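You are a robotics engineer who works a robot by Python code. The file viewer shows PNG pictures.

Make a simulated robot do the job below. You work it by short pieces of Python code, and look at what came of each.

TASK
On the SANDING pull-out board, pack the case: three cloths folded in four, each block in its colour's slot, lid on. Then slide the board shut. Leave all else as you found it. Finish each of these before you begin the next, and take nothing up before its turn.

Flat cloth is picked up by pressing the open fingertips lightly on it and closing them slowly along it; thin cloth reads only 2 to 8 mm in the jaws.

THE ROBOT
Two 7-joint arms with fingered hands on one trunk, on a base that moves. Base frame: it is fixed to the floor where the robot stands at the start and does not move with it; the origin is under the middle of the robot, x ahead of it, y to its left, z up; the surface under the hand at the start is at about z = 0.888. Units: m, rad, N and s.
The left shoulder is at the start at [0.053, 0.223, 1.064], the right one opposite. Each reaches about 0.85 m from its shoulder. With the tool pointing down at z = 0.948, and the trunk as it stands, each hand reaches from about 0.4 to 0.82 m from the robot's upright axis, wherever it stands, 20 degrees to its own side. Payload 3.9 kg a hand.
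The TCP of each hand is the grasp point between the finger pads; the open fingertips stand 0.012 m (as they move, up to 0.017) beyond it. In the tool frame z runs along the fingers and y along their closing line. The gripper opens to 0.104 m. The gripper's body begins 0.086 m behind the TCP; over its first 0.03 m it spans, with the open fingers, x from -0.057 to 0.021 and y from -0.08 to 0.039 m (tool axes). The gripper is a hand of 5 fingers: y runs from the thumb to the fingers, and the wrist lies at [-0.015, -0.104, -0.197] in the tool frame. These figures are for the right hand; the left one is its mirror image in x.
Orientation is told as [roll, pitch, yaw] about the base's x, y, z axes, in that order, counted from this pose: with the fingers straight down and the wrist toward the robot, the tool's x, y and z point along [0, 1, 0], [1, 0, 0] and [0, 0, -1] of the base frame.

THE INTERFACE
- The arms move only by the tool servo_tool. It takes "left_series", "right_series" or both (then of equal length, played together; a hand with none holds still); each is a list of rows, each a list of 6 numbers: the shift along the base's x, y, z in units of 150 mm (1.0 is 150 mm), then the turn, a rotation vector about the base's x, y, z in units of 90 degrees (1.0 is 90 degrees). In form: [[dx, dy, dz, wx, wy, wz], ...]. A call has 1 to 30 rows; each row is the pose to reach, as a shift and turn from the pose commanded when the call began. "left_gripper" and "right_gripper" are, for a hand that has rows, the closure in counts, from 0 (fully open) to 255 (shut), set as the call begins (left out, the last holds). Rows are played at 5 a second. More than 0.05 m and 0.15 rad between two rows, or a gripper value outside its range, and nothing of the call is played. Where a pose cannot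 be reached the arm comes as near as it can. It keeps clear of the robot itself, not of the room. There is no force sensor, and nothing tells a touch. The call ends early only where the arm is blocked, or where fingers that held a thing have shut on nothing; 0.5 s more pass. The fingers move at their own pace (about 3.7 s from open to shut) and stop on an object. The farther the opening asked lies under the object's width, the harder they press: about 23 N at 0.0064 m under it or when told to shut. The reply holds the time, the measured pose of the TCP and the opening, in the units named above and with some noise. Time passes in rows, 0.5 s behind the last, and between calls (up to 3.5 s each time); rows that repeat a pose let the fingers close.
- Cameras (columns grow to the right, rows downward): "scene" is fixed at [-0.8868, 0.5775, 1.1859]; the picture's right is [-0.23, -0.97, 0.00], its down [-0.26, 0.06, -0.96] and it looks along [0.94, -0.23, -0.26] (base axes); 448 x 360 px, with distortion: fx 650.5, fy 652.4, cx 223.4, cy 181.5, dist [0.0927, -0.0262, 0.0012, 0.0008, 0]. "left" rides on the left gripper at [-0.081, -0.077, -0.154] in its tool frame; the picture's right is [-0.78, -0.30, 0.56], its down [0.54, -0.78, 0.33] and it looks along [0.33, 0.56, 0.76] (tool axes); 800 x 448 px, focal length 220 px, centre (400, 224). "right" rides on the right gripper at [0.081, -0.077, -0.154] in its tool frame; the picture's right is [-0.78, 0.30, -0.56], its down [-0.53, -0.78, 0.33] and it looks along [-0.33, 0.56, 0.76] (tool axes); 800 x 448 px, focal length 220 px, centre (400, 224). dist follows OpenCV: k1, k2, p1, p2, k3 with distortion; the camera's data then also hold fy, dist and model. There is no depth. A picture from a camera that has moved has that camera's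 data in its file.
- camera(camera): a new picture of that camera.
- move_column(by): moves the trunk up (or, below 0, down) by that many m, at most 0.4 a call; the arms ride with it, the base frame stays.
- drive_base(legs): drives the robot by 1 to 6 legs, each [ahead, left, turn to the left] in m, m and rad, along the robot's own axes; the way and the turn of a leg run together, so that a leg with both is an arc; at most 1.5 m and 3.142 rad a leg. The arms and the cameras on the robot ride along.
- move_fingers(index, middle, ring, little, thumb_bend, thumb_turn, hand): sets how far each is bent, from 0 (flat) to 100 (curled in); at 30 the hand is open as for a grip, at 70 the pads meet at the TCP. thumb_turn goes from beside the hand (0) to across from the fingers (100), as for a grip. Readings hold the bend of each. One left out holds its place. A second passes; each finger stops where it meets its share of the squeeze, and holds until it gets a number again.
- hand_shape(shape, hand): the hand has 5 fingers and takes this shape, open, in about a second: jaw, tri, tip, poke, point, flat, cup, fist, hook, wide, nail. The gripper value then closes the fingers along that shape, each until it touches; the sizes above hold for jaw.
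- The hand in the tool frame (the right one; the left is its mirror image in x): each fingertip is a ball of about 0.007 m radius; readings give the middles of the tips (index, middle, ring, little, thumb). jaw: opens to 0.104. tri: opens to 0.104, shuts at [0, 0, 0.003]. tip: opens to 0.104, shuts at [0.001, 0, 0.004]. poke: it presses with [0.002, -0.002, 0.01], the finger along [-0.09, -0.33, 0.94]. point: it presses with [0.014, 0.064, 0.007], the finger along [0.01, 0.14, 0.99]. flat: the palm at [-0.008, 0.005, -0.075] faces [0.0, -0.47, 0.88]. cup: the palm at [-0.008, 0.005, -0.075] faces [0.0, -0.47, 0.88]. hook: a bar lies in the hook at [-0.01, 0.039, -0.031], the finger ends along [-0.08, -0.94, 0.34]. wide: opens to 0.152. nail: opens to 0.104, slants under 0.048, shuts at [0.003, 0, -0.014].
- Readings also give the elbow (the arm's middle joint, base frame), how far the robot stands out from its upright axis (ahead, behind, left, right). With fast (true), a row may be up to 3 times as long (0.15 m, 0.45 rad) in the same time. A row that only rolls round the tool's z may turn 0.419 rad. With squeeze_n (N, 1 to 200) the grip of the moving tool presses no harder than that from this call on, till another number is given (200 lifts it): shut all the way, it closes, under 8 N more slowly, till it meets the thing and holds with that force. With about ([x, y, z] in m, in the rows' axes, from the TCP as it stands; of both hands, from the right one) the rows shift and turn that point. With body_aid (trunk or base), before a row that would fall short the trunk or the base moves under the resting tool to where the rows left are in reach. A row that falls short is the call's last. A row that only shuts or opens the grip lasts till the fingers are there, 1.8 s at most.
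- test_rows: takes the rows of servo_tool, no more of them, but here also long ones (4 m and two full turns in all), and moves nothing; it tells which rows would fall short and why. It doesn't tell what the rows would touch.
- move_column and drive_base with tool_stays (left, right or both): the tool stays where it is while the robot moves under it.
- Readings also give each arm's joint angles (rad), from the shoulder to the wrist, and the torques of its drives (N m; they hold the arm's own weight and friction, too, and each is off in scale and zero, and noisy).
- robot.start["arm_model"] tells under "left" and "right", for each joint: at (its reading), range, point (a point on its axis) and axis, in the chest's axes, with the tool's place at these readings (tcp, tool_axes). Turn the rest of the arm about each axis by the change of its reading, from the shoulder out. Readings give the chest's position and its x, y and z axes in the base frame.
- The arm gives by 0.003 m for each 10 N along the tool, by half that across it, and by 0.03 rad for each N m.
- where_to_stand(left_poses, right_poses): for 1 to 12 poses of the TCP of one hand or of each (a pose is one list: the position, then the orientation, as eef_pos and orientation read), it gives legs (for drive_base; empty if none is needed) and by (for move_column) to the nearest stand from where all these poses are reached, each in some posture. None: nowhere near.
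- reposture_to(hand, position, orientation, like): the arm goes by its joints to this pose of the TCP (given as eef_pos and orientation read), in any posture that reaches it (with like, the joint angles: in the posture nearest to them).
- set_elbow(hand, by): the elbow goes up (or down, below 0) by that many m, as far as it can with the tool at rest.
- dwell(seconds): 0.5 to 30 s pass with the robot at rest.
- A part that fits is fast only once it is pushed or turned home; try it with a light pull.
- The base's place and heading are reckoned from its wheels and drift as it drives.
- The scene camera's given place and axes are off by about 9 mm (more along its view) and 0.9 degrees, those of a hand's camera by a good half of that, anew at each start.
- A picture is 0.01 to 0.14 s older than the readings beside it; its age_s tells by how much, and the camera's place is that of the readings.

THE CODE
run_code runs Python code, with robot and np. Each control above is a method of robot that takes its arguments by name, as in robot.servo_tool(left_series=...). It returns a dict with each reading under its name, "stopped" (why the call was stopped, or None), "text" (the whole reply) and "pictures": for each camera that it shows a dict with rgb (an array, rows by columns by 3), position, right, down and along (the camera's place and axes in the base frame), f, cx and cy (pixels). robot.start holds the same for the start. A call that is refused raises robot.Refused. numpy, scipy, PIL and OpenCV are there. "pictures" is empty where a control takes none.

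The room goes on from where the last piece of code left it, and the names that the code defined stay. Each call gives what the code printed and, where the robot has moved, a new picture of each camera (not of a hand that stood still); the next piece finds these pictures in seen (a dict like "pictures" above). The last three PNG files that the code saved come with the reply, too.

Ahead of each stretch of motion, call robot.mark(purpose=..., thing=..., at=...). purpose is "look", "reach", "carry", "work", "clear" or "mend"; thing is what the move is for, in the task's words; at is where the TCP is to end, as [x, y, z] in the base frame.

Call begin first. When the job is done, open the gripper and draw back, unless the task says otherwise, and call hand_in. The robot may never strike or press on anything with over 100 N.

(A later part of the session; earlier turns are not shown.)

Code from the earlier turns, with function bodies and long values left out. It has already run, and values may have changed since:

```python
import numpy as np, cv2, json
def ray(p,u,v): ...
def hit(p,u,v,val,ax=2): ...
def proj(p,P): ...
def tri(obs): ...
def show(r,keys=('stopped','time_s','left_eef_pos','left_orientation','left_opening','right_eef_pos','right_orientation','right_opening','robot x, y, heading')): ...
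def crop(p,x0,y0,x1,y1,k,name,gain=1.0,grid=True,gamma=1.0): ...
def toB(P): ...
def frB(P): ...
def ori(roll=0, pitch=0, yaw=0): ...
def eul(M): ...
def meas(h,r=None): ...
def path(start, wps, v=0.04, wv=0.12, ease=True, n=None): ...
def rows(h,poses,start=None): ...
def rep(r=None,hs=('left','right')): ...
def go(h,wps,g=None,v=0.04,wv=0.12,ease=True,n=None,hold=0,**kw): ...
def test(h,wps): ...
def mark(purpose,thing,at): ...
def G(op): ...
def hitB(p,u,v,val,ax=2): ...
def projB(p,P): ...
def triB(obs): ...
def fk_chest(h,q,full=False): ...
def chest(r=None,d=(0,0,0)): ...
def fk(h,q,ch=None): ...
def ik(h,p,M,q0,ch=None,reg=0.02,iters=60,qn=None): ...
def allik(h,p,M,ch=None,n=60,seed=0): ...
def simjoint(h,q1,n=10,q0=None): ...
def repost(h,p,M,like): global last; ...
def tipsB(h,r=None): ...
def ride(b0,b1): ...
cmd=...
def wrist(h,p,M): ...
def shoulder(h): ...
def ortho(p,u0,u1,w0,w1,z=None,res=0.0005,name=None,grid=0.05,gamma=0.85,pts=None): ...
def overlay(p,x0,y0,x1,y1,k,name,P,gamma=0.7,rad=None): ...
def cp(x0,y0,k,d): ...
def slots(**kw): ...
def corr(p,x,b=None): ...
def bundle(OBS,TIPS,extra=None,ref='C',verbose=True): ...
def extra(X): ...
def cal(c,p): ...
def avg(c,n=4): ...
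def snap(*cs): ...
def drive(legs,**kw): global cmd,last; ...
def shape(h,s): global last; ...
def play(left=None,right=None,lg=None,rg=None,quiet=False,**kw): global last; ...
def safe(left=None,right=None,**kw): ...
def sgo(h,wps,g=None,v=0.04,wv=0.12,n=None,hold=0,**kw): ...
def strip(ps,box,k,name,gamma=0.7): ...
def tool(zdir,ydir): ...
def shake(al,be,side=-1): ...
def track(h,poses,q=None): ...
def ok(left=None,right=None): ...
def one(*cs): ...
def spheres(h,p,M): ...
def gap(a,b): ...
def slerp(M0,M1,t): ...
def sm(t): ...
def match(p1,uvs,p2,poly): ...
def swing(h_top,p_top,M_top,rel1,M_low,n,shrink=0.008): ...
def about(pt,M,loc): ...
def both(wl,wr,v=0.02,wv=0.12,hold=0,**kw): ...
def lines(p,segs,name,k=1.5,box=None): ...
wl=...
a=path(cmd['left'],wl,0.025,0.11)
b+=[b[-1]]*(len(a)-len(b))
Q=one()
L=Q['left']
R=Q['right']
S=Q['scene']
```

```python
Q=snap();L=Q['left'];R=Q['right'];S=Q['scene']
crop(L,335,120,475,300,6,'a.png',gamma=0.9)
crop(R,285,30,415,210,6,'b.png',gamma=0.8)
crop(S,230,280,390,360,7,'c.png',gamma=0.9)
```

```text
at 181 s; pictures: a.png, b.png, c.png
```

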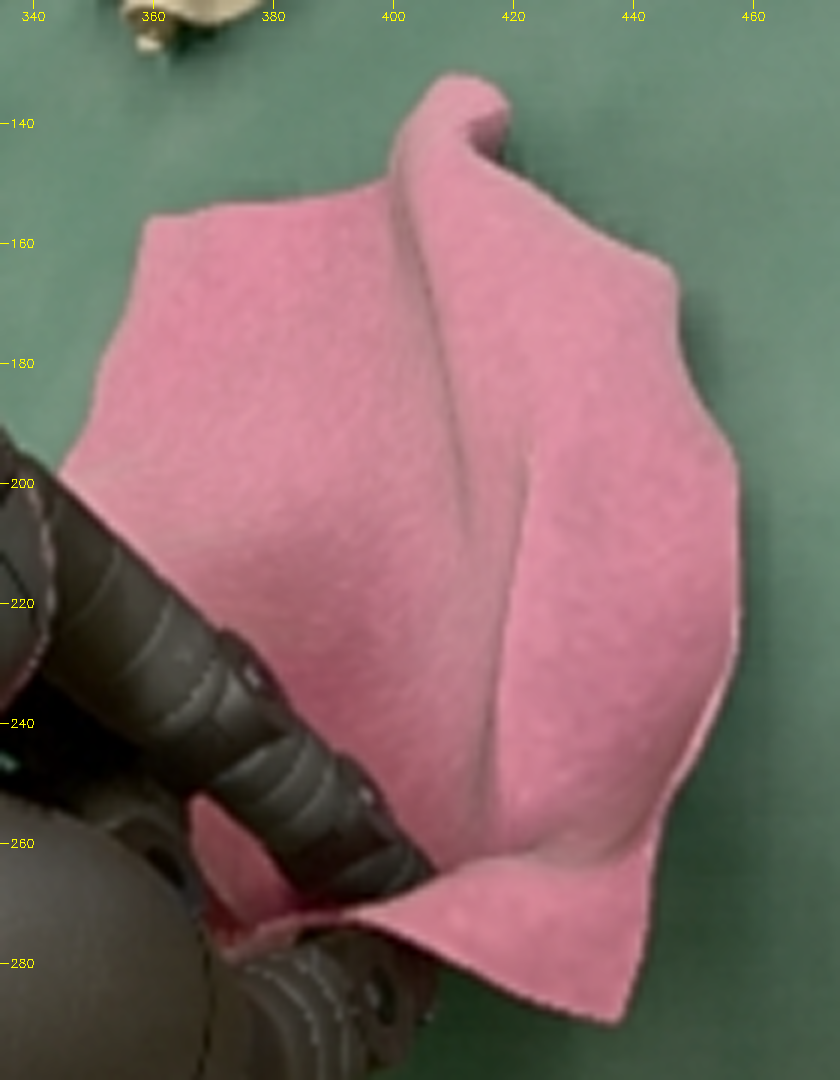

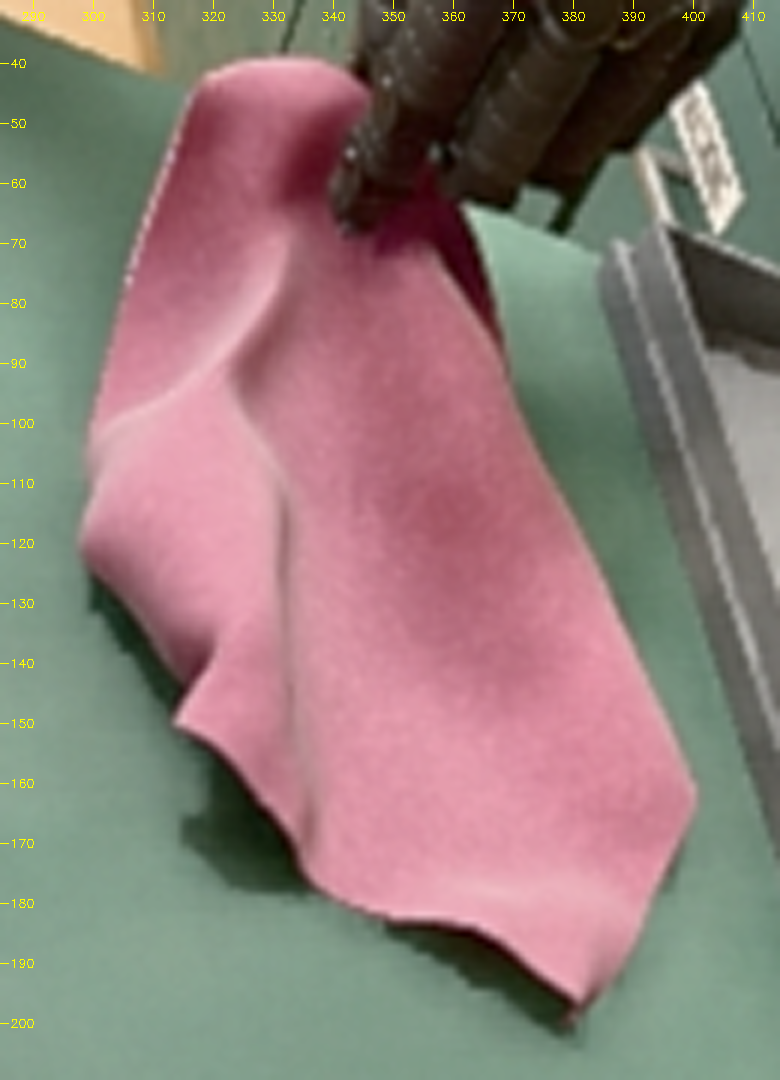

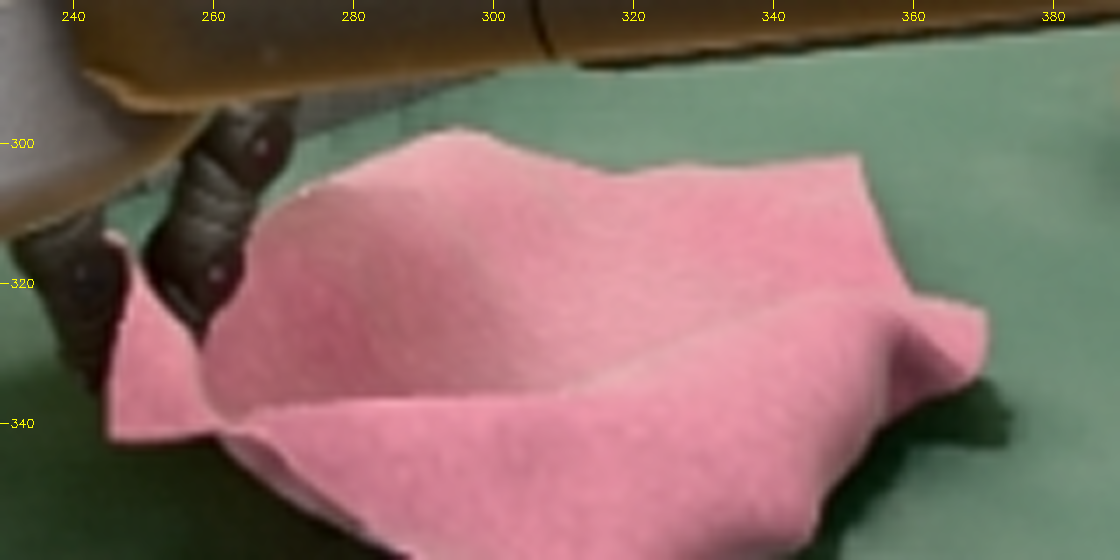

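```python
for n,ob in {'Btip':[(L,419.5,138),(R,313,150),(S,370.5,324)],'Btip2':[(L,410,131.5),(R,313,150),(S,370.5,324)],'Blow':[(L,417,143),(R,316,143),(S,369,332)],'arch':[(L,412,143),(R,320,135),(S,358,322)],'valley':[(L,399,150),(R,336,176)],'f1':[(L,358.5,155.5),(R,381,196),(S,352.5,301.5)],'f2':[(L,344,198),(R,400.5,162),(S,295,297.5)],'A':[(L,438,290),(R,317,43),(S,245,342.5)],'e':[(L,446,164),(R,297.5,121),(S,345,357)]}.items():
    X,e=triB(ob);print(n,X,e)
print(tipsB('left')[[0,4]])
crop(L,385,120,455,180,14,'a.png',gamma=1.2)
crop(R,290,115,360,190,13,'b.png',gamma=1.0)
```

```text
Btip [-0.069   0.2339  0.7591] [5.2 1.3 4.8]
Btip2 [-0.0678  0.23    0.7635] [2.5 3.2 0.9]
Blow [-0.0667  0.2411  0.7571] [3.1 2.9 4.6]
arch [-0.0609  0.2495  0.7684] [2.1 0.3 1.6]
valley [-0.0367  0.2086  0.7371] [0. 0.]
f1 [0.022  0.1718 0.7469] [1.3 0.9 1.1]
f2 [0.0722 0.2333 0.7516] [8.  3.6 5.7]
A [-0.0305  0.4115  0.7775] [4.3 3.8 2.5]
e [-0.0778  0.2874  0.7424] [2.2 1.  2.1]
[[-0.0021  0.3827  0.7775]
 [ 0.0031  0.392   0.7778]]
at 181 s; pictures: a.png, b.png
```

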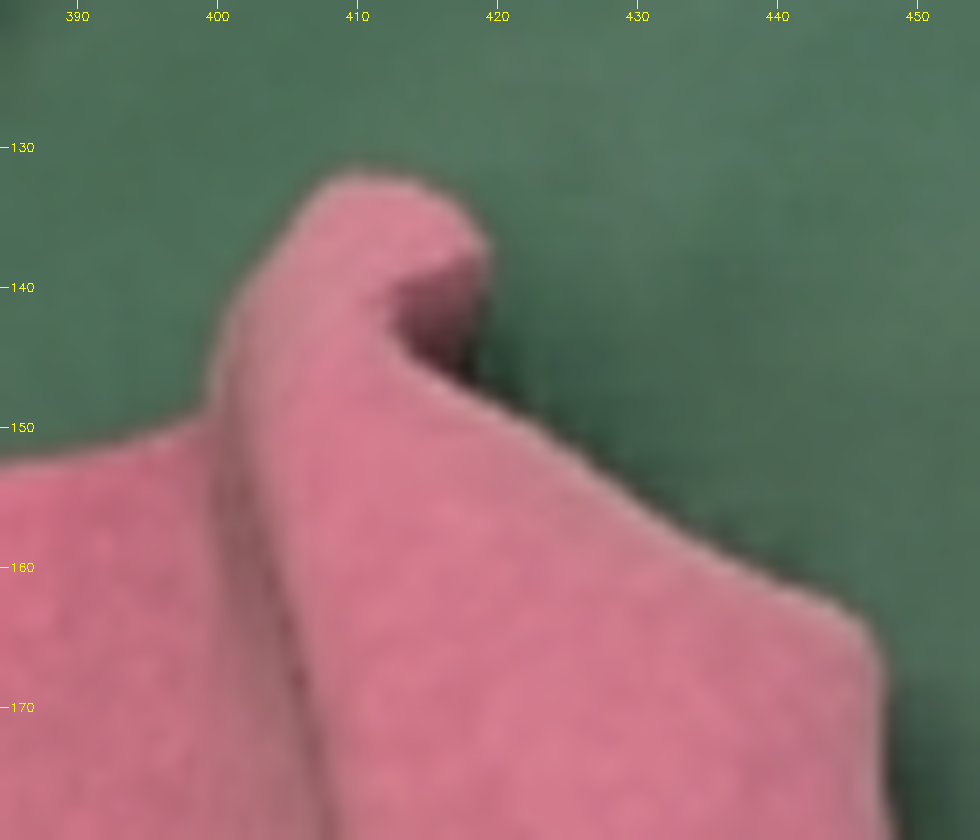

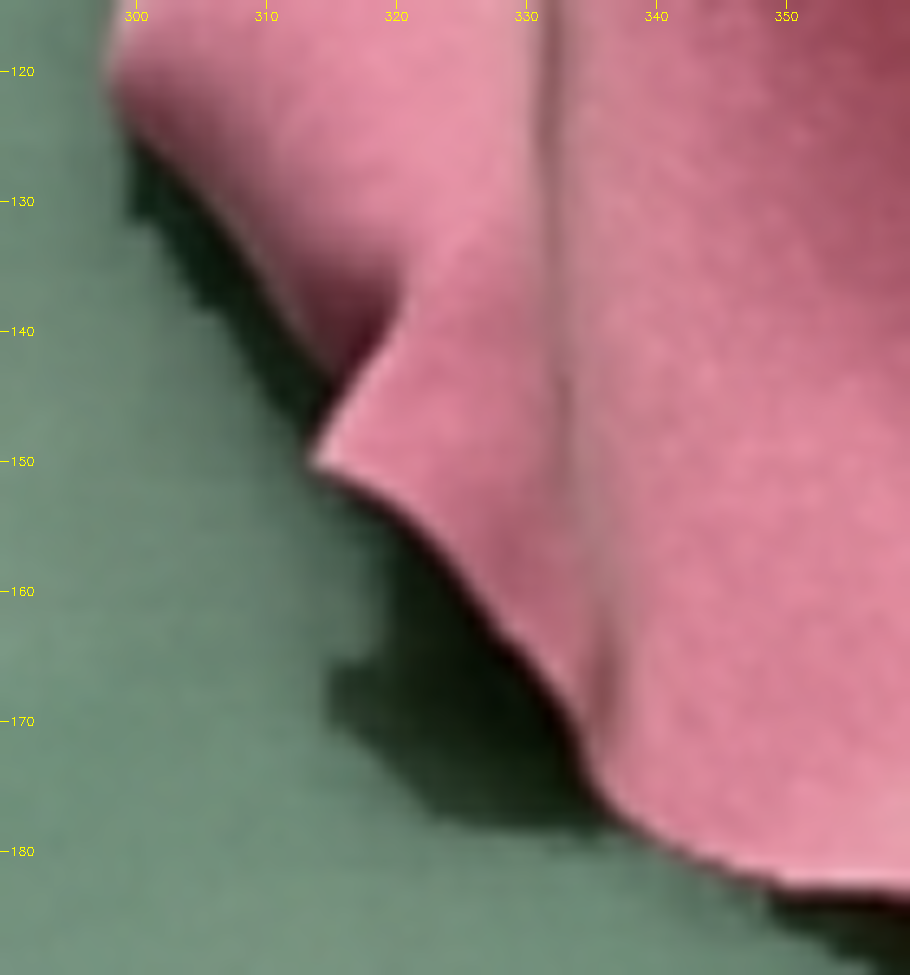

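```python
M=ori(0,0,22);T=np.array([-0.054,0.2255,0.751])
mark('mend','pink cloth',T)
a=path(cmd['right'],[(T+[0,-0.03,0.08],M),(T+[0,0,0.04],M),(T,M)],0.025);print(min(gap(cmd['left'],y) for y in a))
r=safe(right=a+[a[-1]],rg=G(0.048))
Q=one();L=Q['left'];R=Q['right'];S=Q['scene']
overlay(L,370,100,470,190,10,'a.png',tipsB('right')[[0,4]],gamma=1,rad=0.007)
overlay(R,340,200,460,330,8,'b.png',tipsB('right')[[0,4]],gamma=0.8,rad=0.007)
```

```text
0.08269886196455731
t 183.8 stopped: None
  right [-0.0541  0.2255  0.7505] [ 0.   0.1 21.9] open 0.047 err [-0.1 -0.  -0.5] elbow [-0.126 -0.115  1.047] 
     q [1.682, 0.164, -1.911, 1.854, 0.747, -1.173, 1.581] tq [11.46, 0.26, 4.53, 1.12, -0.83, 0.01, -0.12]
at 184 s; pictures: scene, right, a.png, b.png
```

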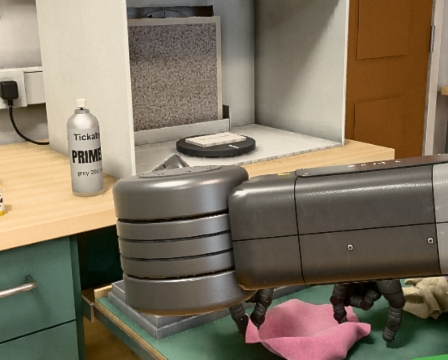

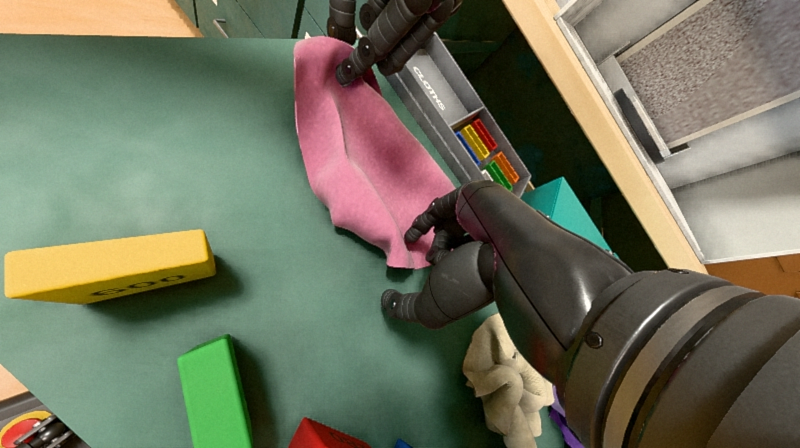

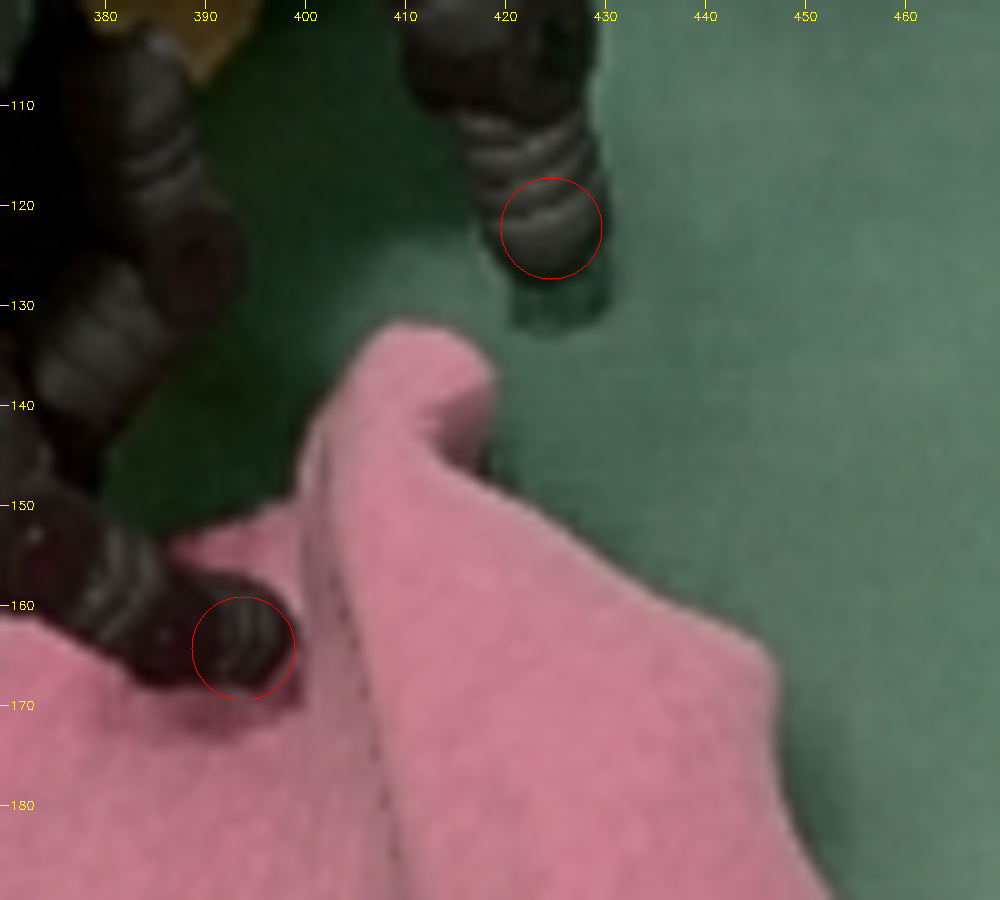

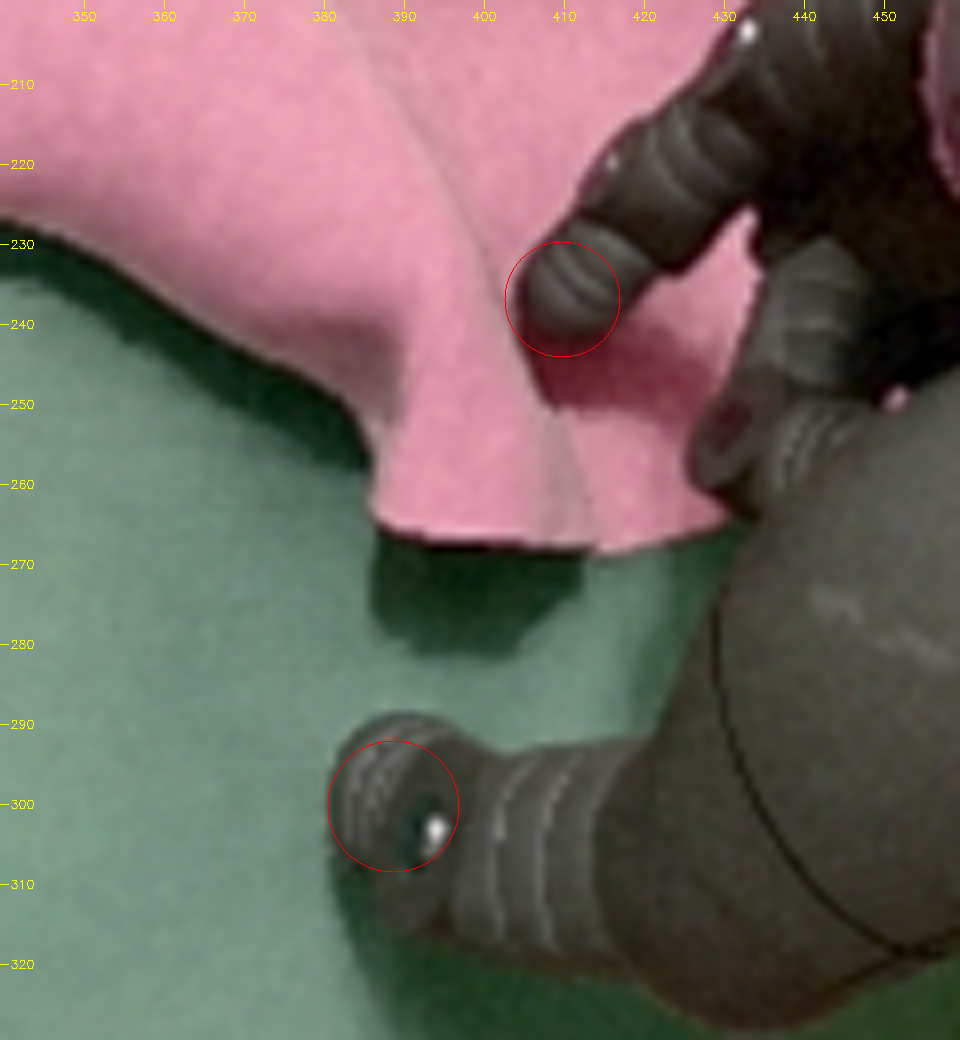

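```python
print(triB([(R,386,262),(L,410,131.5)]),triB([(R,386,262),(L,419,137)]),triB([(R,414,268),(L,399,150)]))
T=np.array([-0.053,0.2365,0.750])
r=go('right',[(T,M)],v=0.006)
r=play(right=[cmd['right']]*2,rg=255,squeeze_n=12);print(r['right_fingertips'])
r=go('left',[([0.0,0.395,0.752],ori(0,0,-90))],v=0.012)
Q=one();L=Q['left'];R=Q['right'];S=Q['scene']
overlay(L,340,70,500,330,4,'a.png',tipsB('right')[[0,4]],gamma=1,rad=0.007)
overlay(R,270,30,460,330,3.5,'b.png',tipsB('right')[[0,4]],gamma=0.8,rad=0.007)
```

```text
(array([-0.0699,  0.2389,  0.7666]), array([6.7, 4.5])) (array([-0.07  ,  0.2392,  0.7571]), array([0.4, 0.3])) (array([-0.0373,  0.21  ,  0.7375]), array([0.2, 0.1]))
t 184.7 stopped: None
  right [-0.0528  0.2367  0.7501] [ 0.   0.1 21.9] open 0.047 err [0.2 0.2 0.1] elbow [-0.125 -0.105  1.045] 
     q [1.674, 0.133, -1.902, 1.82, 0.754, -1.176, 1.576] tq [11.55, -0.16, 4.52, 0.79, -0.74, -0.11, -0.15]
t 187.7 stopped: None
  right [-0.0529  0.2366  0.7501] [ 0.   0.1 21.9] open 0.0 err [0.1 0.1 0.1] elbow [-0.125 -0.105  1.045] 
     q [1.674, 0.133, -1.902, 1.82, 0.754, -1.176, 1.576] tq [12.07, -0.03, 4.48, 0.97, -0.7, -0.06, -0.14]
[[0.0018, 0.0039, 0.0046], [-0.0091, -0.0032, -0.0546], [-0.0247, -0.0074, -0.0622], [-0.0359, -0.0068, -0.0664], [-0.0003, -0.0107, 0.0036]]
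t 188.8 stopped: None
  left [-0.0004  0.3939  0.7523] [  0.1  -0.2 -89.9] open 0.0 err [-0.4 -1.1  0.3] elbow [-0.253  0.626  1.022] 
     q [1.504, 0.974, -1.614, 1.477, 2.105, -1.073, -1.285] tq [21.55, 1.3, 8.88, 0.48, 0.36, 0.21, -0.08]
at 189 s; pictures: scene, right, left, a.png, b.png
```

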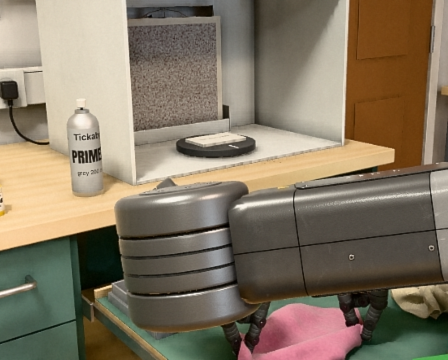

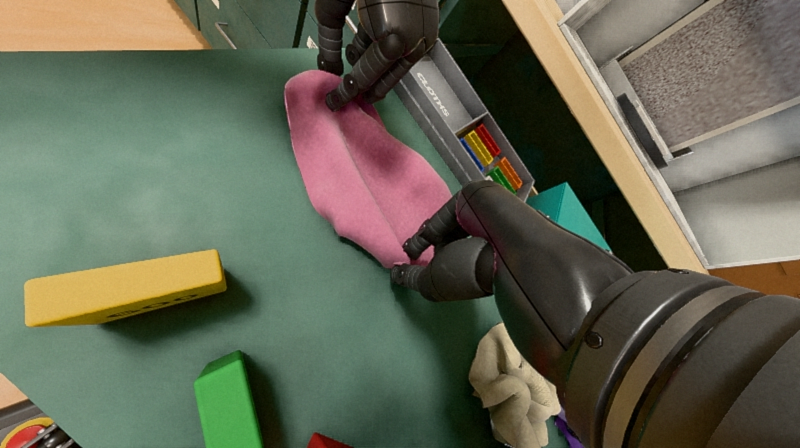

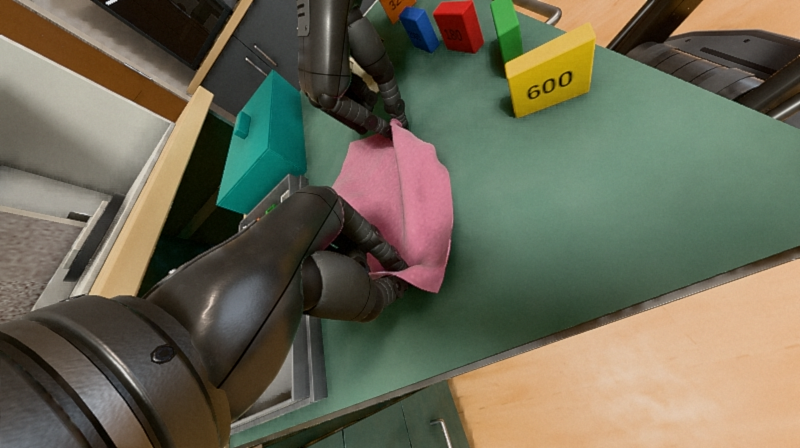

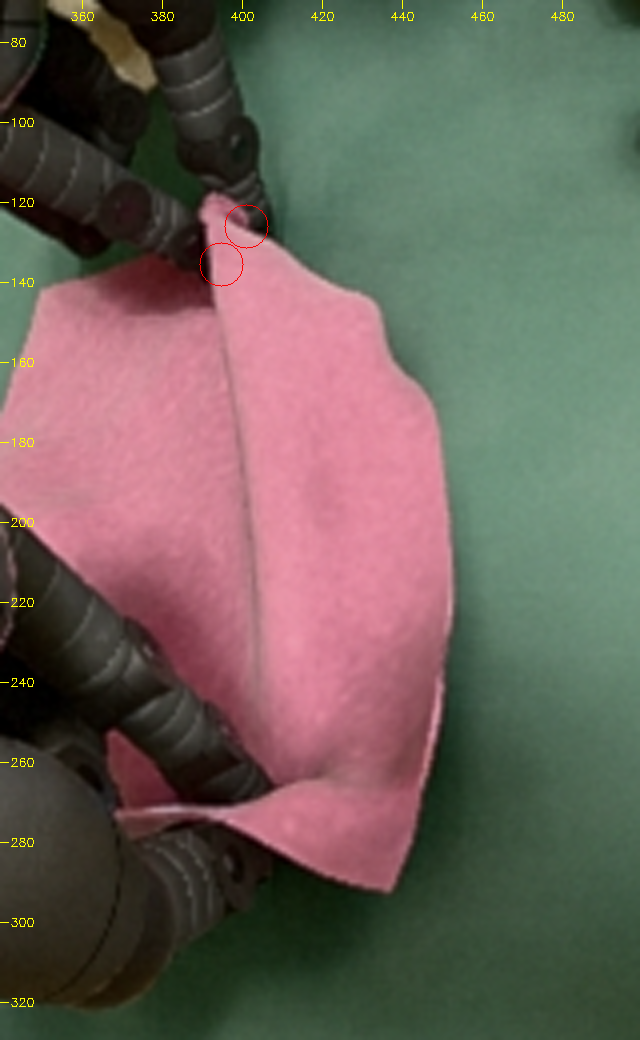

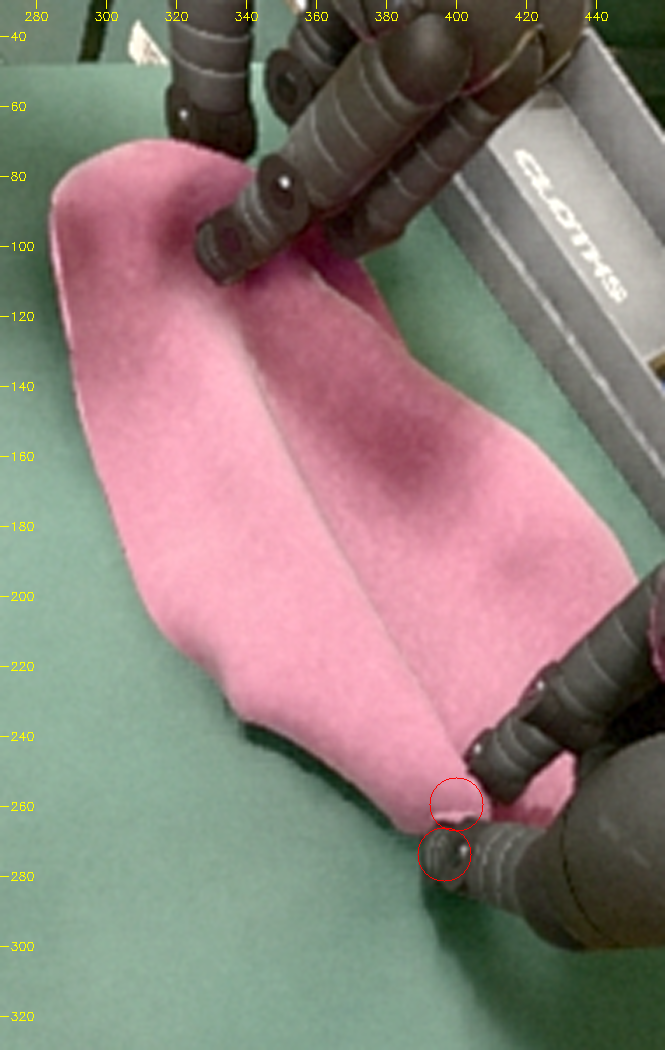

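```python
print(rep())
ps=snap('scene','left','right')
print(type(ps))
import inspect
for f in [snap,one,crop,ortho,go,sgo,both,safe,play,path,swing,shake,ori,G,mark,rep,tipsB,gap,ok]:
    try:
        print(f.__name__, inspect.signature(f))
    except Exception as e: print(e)
```

```text
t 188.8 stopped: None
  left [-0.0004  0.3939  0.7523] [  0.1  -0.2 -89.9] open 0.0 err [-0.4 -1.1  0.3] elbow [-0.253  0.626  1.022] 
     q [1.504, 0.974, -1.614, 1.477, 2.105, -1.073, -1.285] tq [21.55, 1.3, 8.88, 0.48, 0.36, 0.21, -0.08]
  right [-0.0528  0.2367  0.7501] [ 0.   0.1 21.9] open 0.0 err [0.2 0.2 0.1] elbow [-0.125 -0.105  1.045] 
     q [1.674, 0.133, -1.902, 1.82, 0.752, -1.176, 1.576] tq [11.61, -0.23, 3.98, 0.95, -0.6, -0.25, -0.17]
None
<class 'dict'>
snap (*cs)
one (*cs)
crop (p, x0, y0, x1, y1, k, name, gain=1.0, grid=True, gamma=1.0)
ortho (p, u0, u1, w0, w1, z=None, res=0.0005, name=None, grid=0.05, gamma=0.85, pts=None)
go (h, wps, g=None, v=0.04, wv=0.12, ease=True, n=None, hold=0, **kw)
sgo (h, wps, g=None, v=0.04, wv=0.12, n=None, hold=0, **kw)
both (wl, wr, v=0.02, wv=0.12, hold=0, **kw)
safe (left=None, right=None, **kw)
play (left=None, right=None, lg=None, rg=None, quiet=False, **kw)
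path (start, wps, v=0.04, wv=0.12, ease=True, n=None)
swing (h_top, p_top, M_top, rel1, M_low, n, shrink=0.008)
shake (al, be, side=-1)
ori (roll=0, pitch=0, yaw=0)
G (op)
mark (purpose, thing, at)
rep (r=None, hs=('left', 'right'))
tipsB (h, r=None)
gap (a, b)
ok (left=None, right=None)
at 189 s; pictures: none, as the robot has not moved
```

```python
crop(ps['scene'],0,0,448,360,3,'a.png',grid=False)
crop(ps['left'],0,0,800,448,2,'b.png',grid=False)
crop(ps['right'],0,0,800,448,2,'c.png',grid=False)
```

```text
at 189 s; pictures: a.png, b.png, c.png
```

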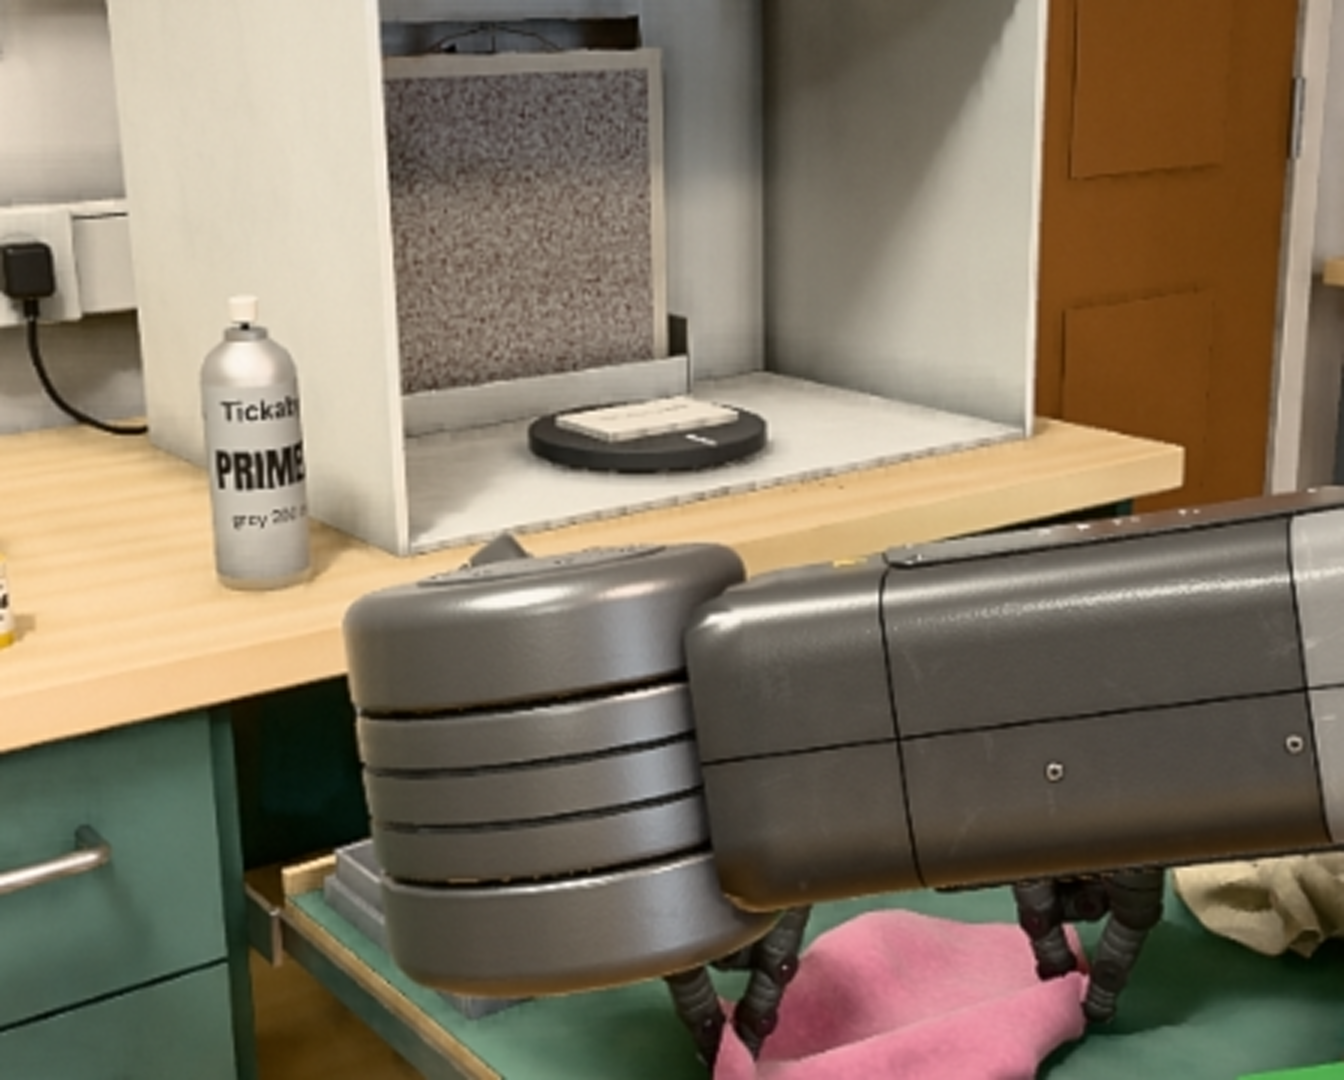

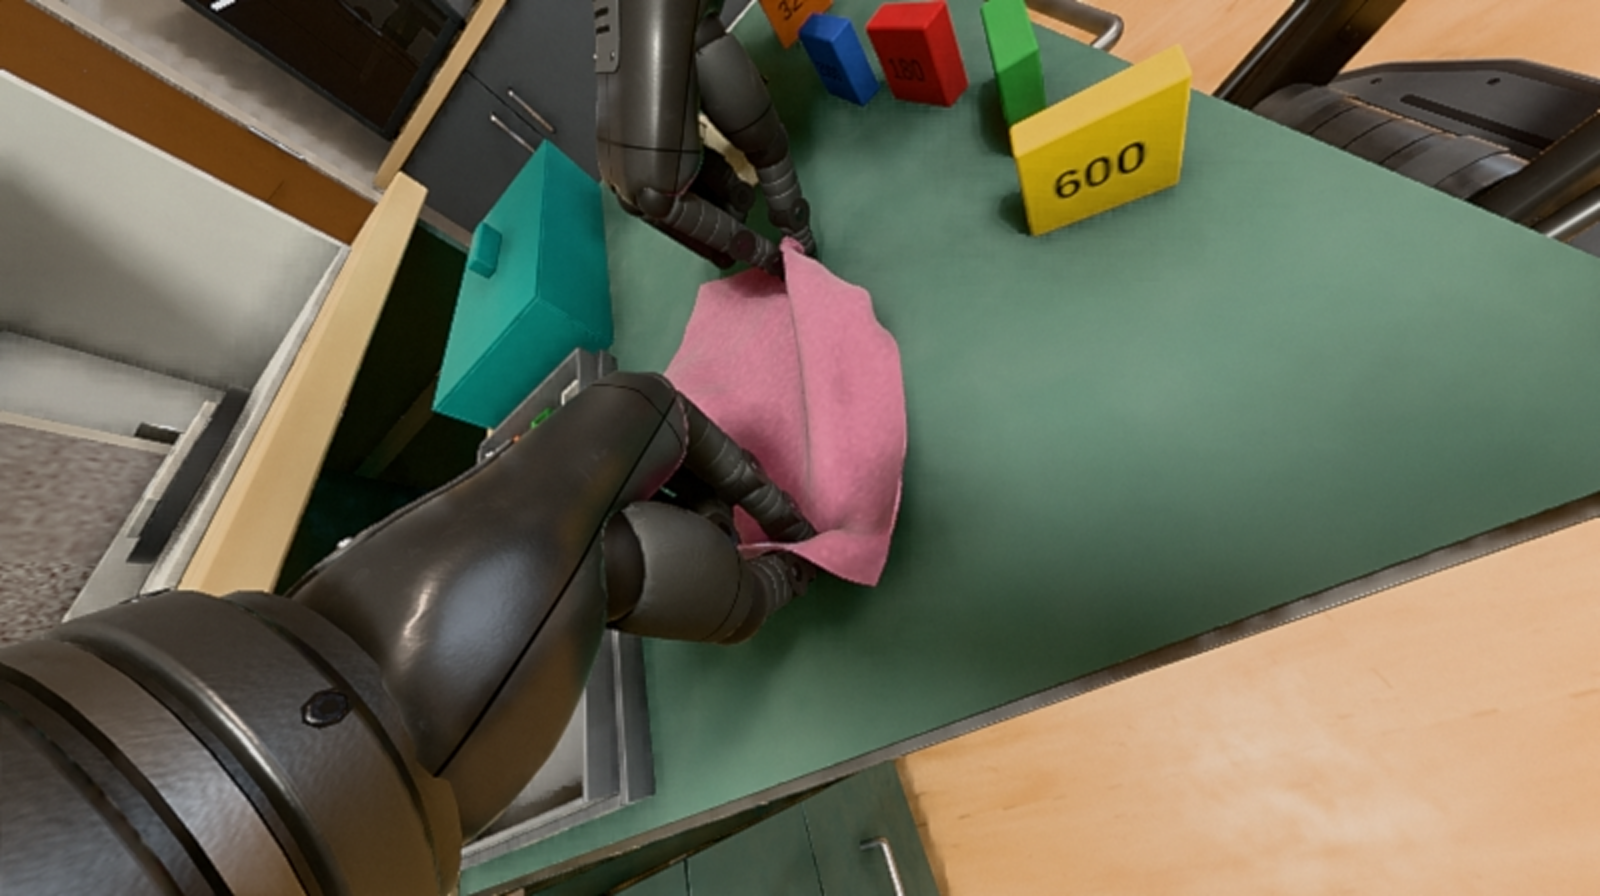

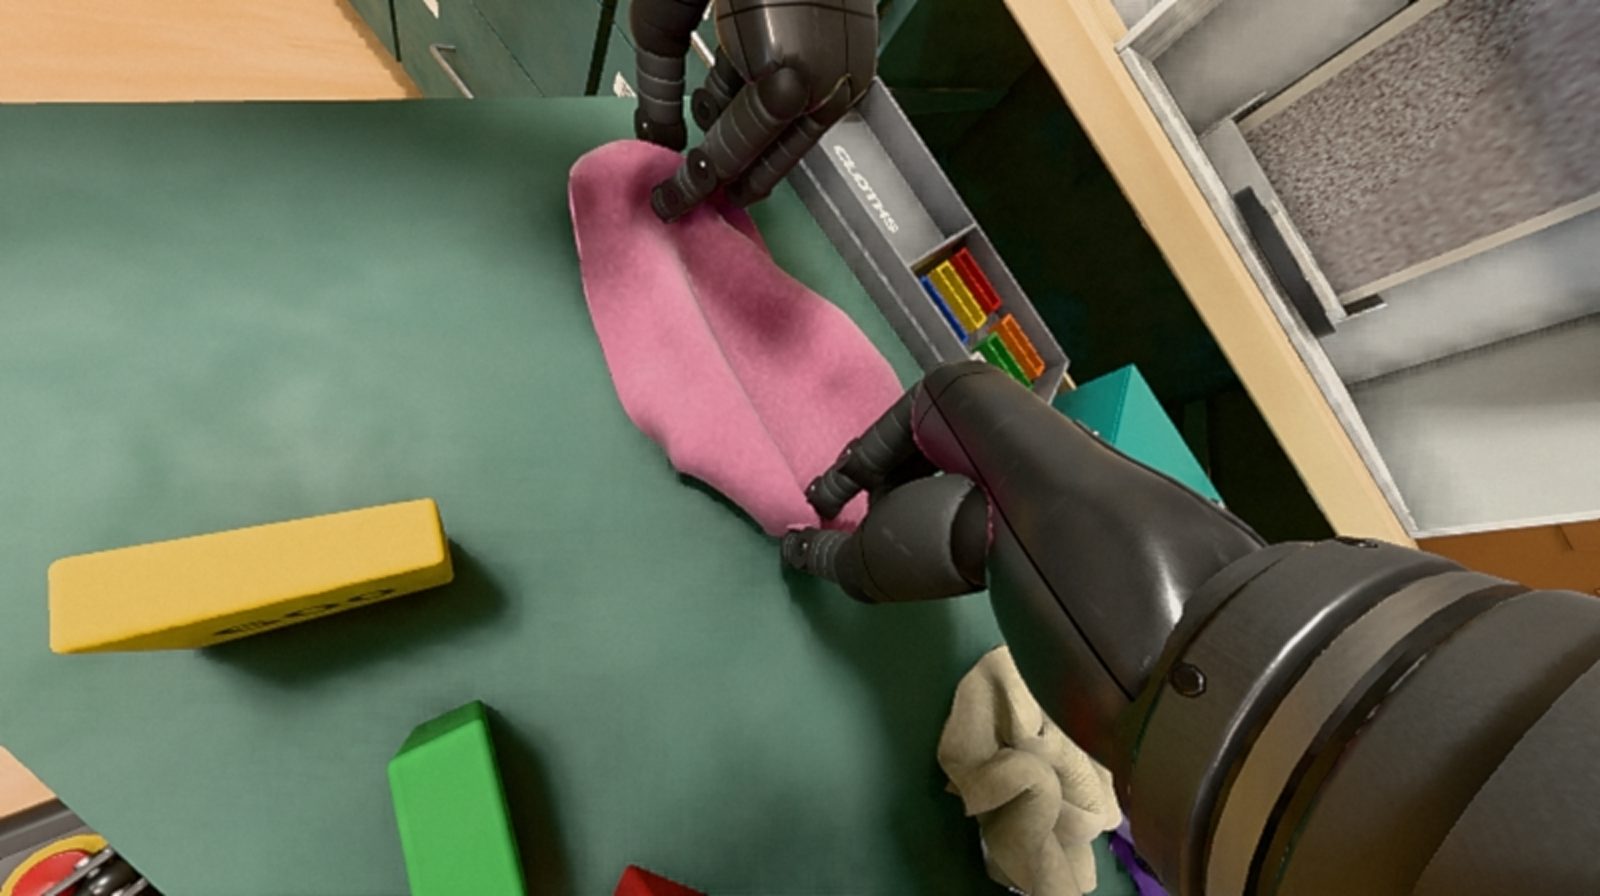

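```python
crop(ps['left'],350,220,480,320,9,'a.png')
crop(ps['right'],265,40,395,140,9,'b.png')
crop(ps['right'],360,210,470,300,9,'c.png')
print(tipsB('left').round(4));print(tipsB('right').round(4))
```

```text
[[-0.0022  0.3926  0.7495]
 [ 0.0081  0.3956  0.8105]
 [ 0.0237  0.399   0.8179]
 [ 0.0366  0.4001  0.8218]
 [ 0.003   0.4019  0.7498]]
[[-0.049   0.2402  0.746 ]
 [-0.0512  0.2272  0.8094]
 [-0.0483  0.2118  0.816 ]
 [-0.0436  0.2006  0.8207]
 [-0.0608  0.2338  0.7457]]
at 189 s; pictures: a.png, b.png, c.png
```

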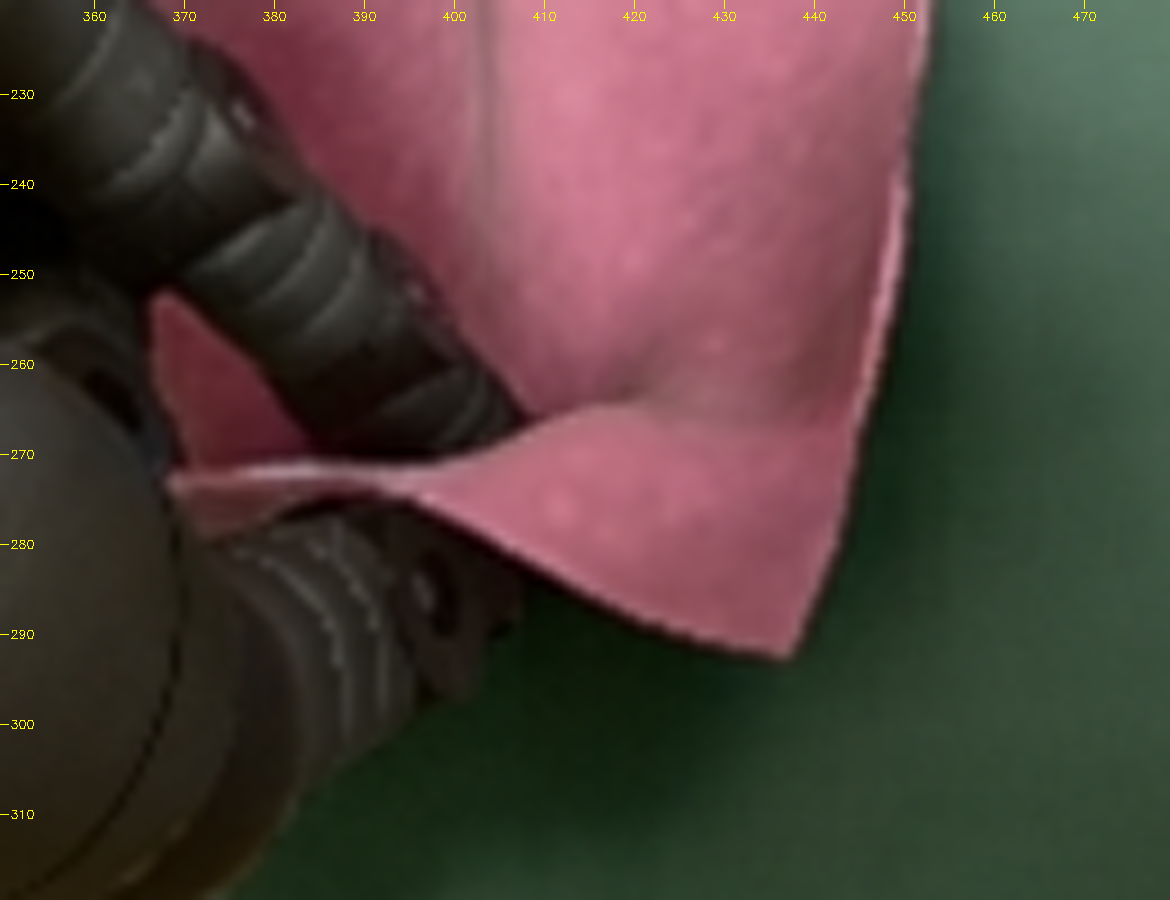

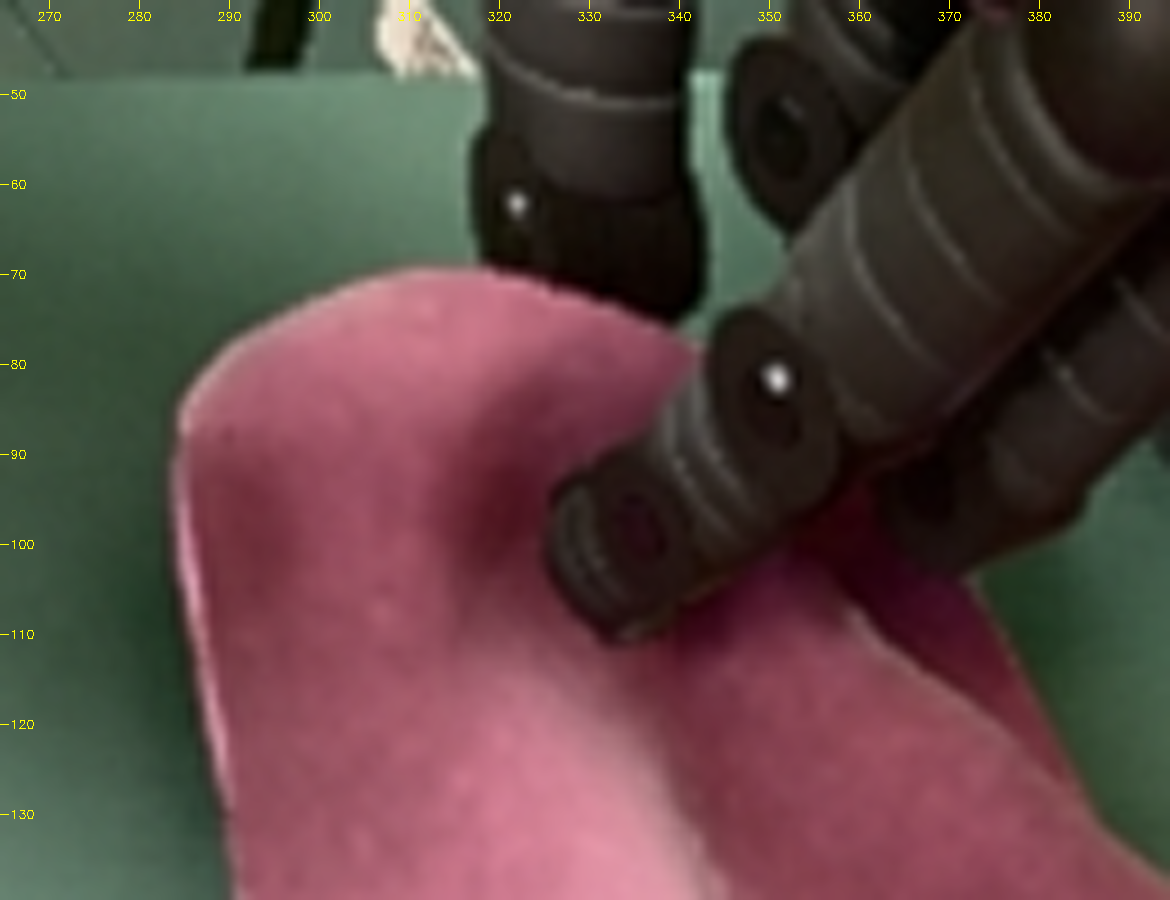

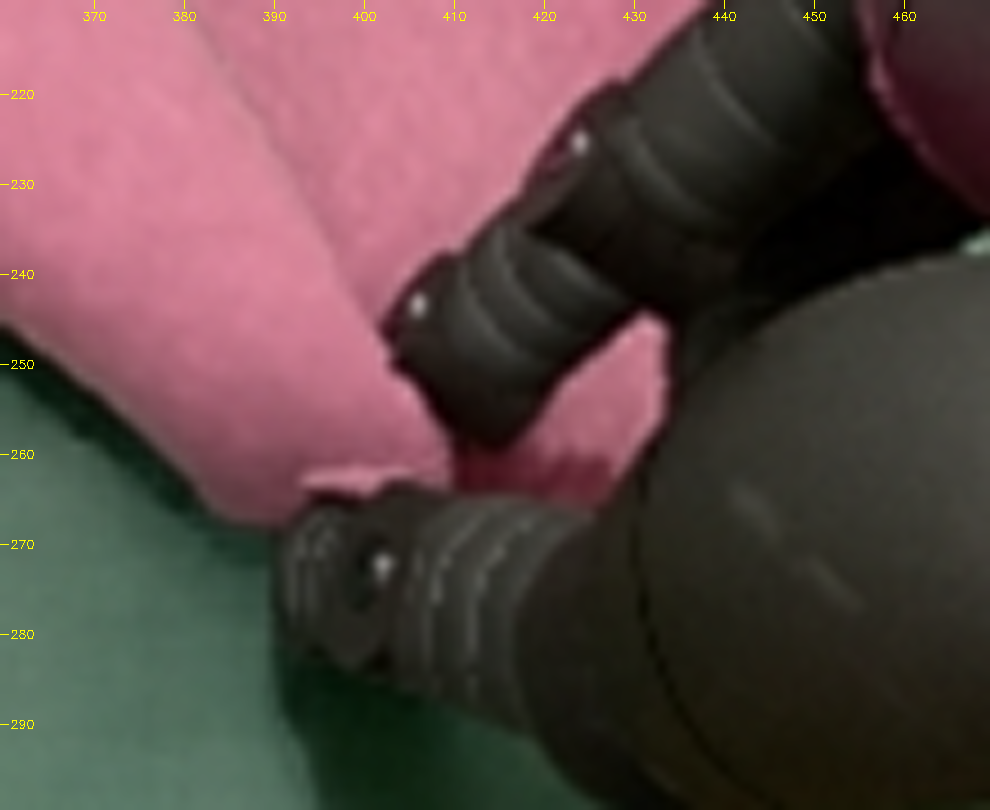

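```python
TL=tipsB('left')[[0,4]];TR=tipsB('right')[[0,4]]
overlay(ps['right'],360,210,470,300,9,'c.png',TR,rad=0.007)
overlay(ps['left'],360,95,440,160,12,'a.png',TR,rad=0.007)
overlay(ps['left'],350,220,480,320,9,'b.png',TL,rad=0.007)
print(triB([(ps['left'],437.5,292.5),(ps['right'],284.5,86)]))
print(triB([(ps['left'],437.5,292.5),(ps['right'],290,78)]))
print(triB([(ps['left'],395,119),(ps['right'],393,263)]))
for z in (0.75,0.76,0.77): 
    X=hitB(ps['left'],437.5,292.5,z,2);print(z,X,projB(ps['right'],X))
```

```text
(array([-0.0268,  0.4214,  0.7437]), array([3.7, 3.3]))
(array([-0.0263,  0.4219,  0.7509]), array([0.8, 0.7]))
(array([-0.0641,  0.2458,  0.763 ]), array([3. , 4.1]))
0.75 [-0.0265  0.4219  0.75  ] [[288.9369  79.0189]]
0.76 [-0.0303  0.4246  0.76  ] [[284.6953  66.3909]]
0.77 [-0.0341  0.4274  0.77  ] [[279.9331  52.2132]]
at 189 s; pictures: c.png, a.png, b.png
```

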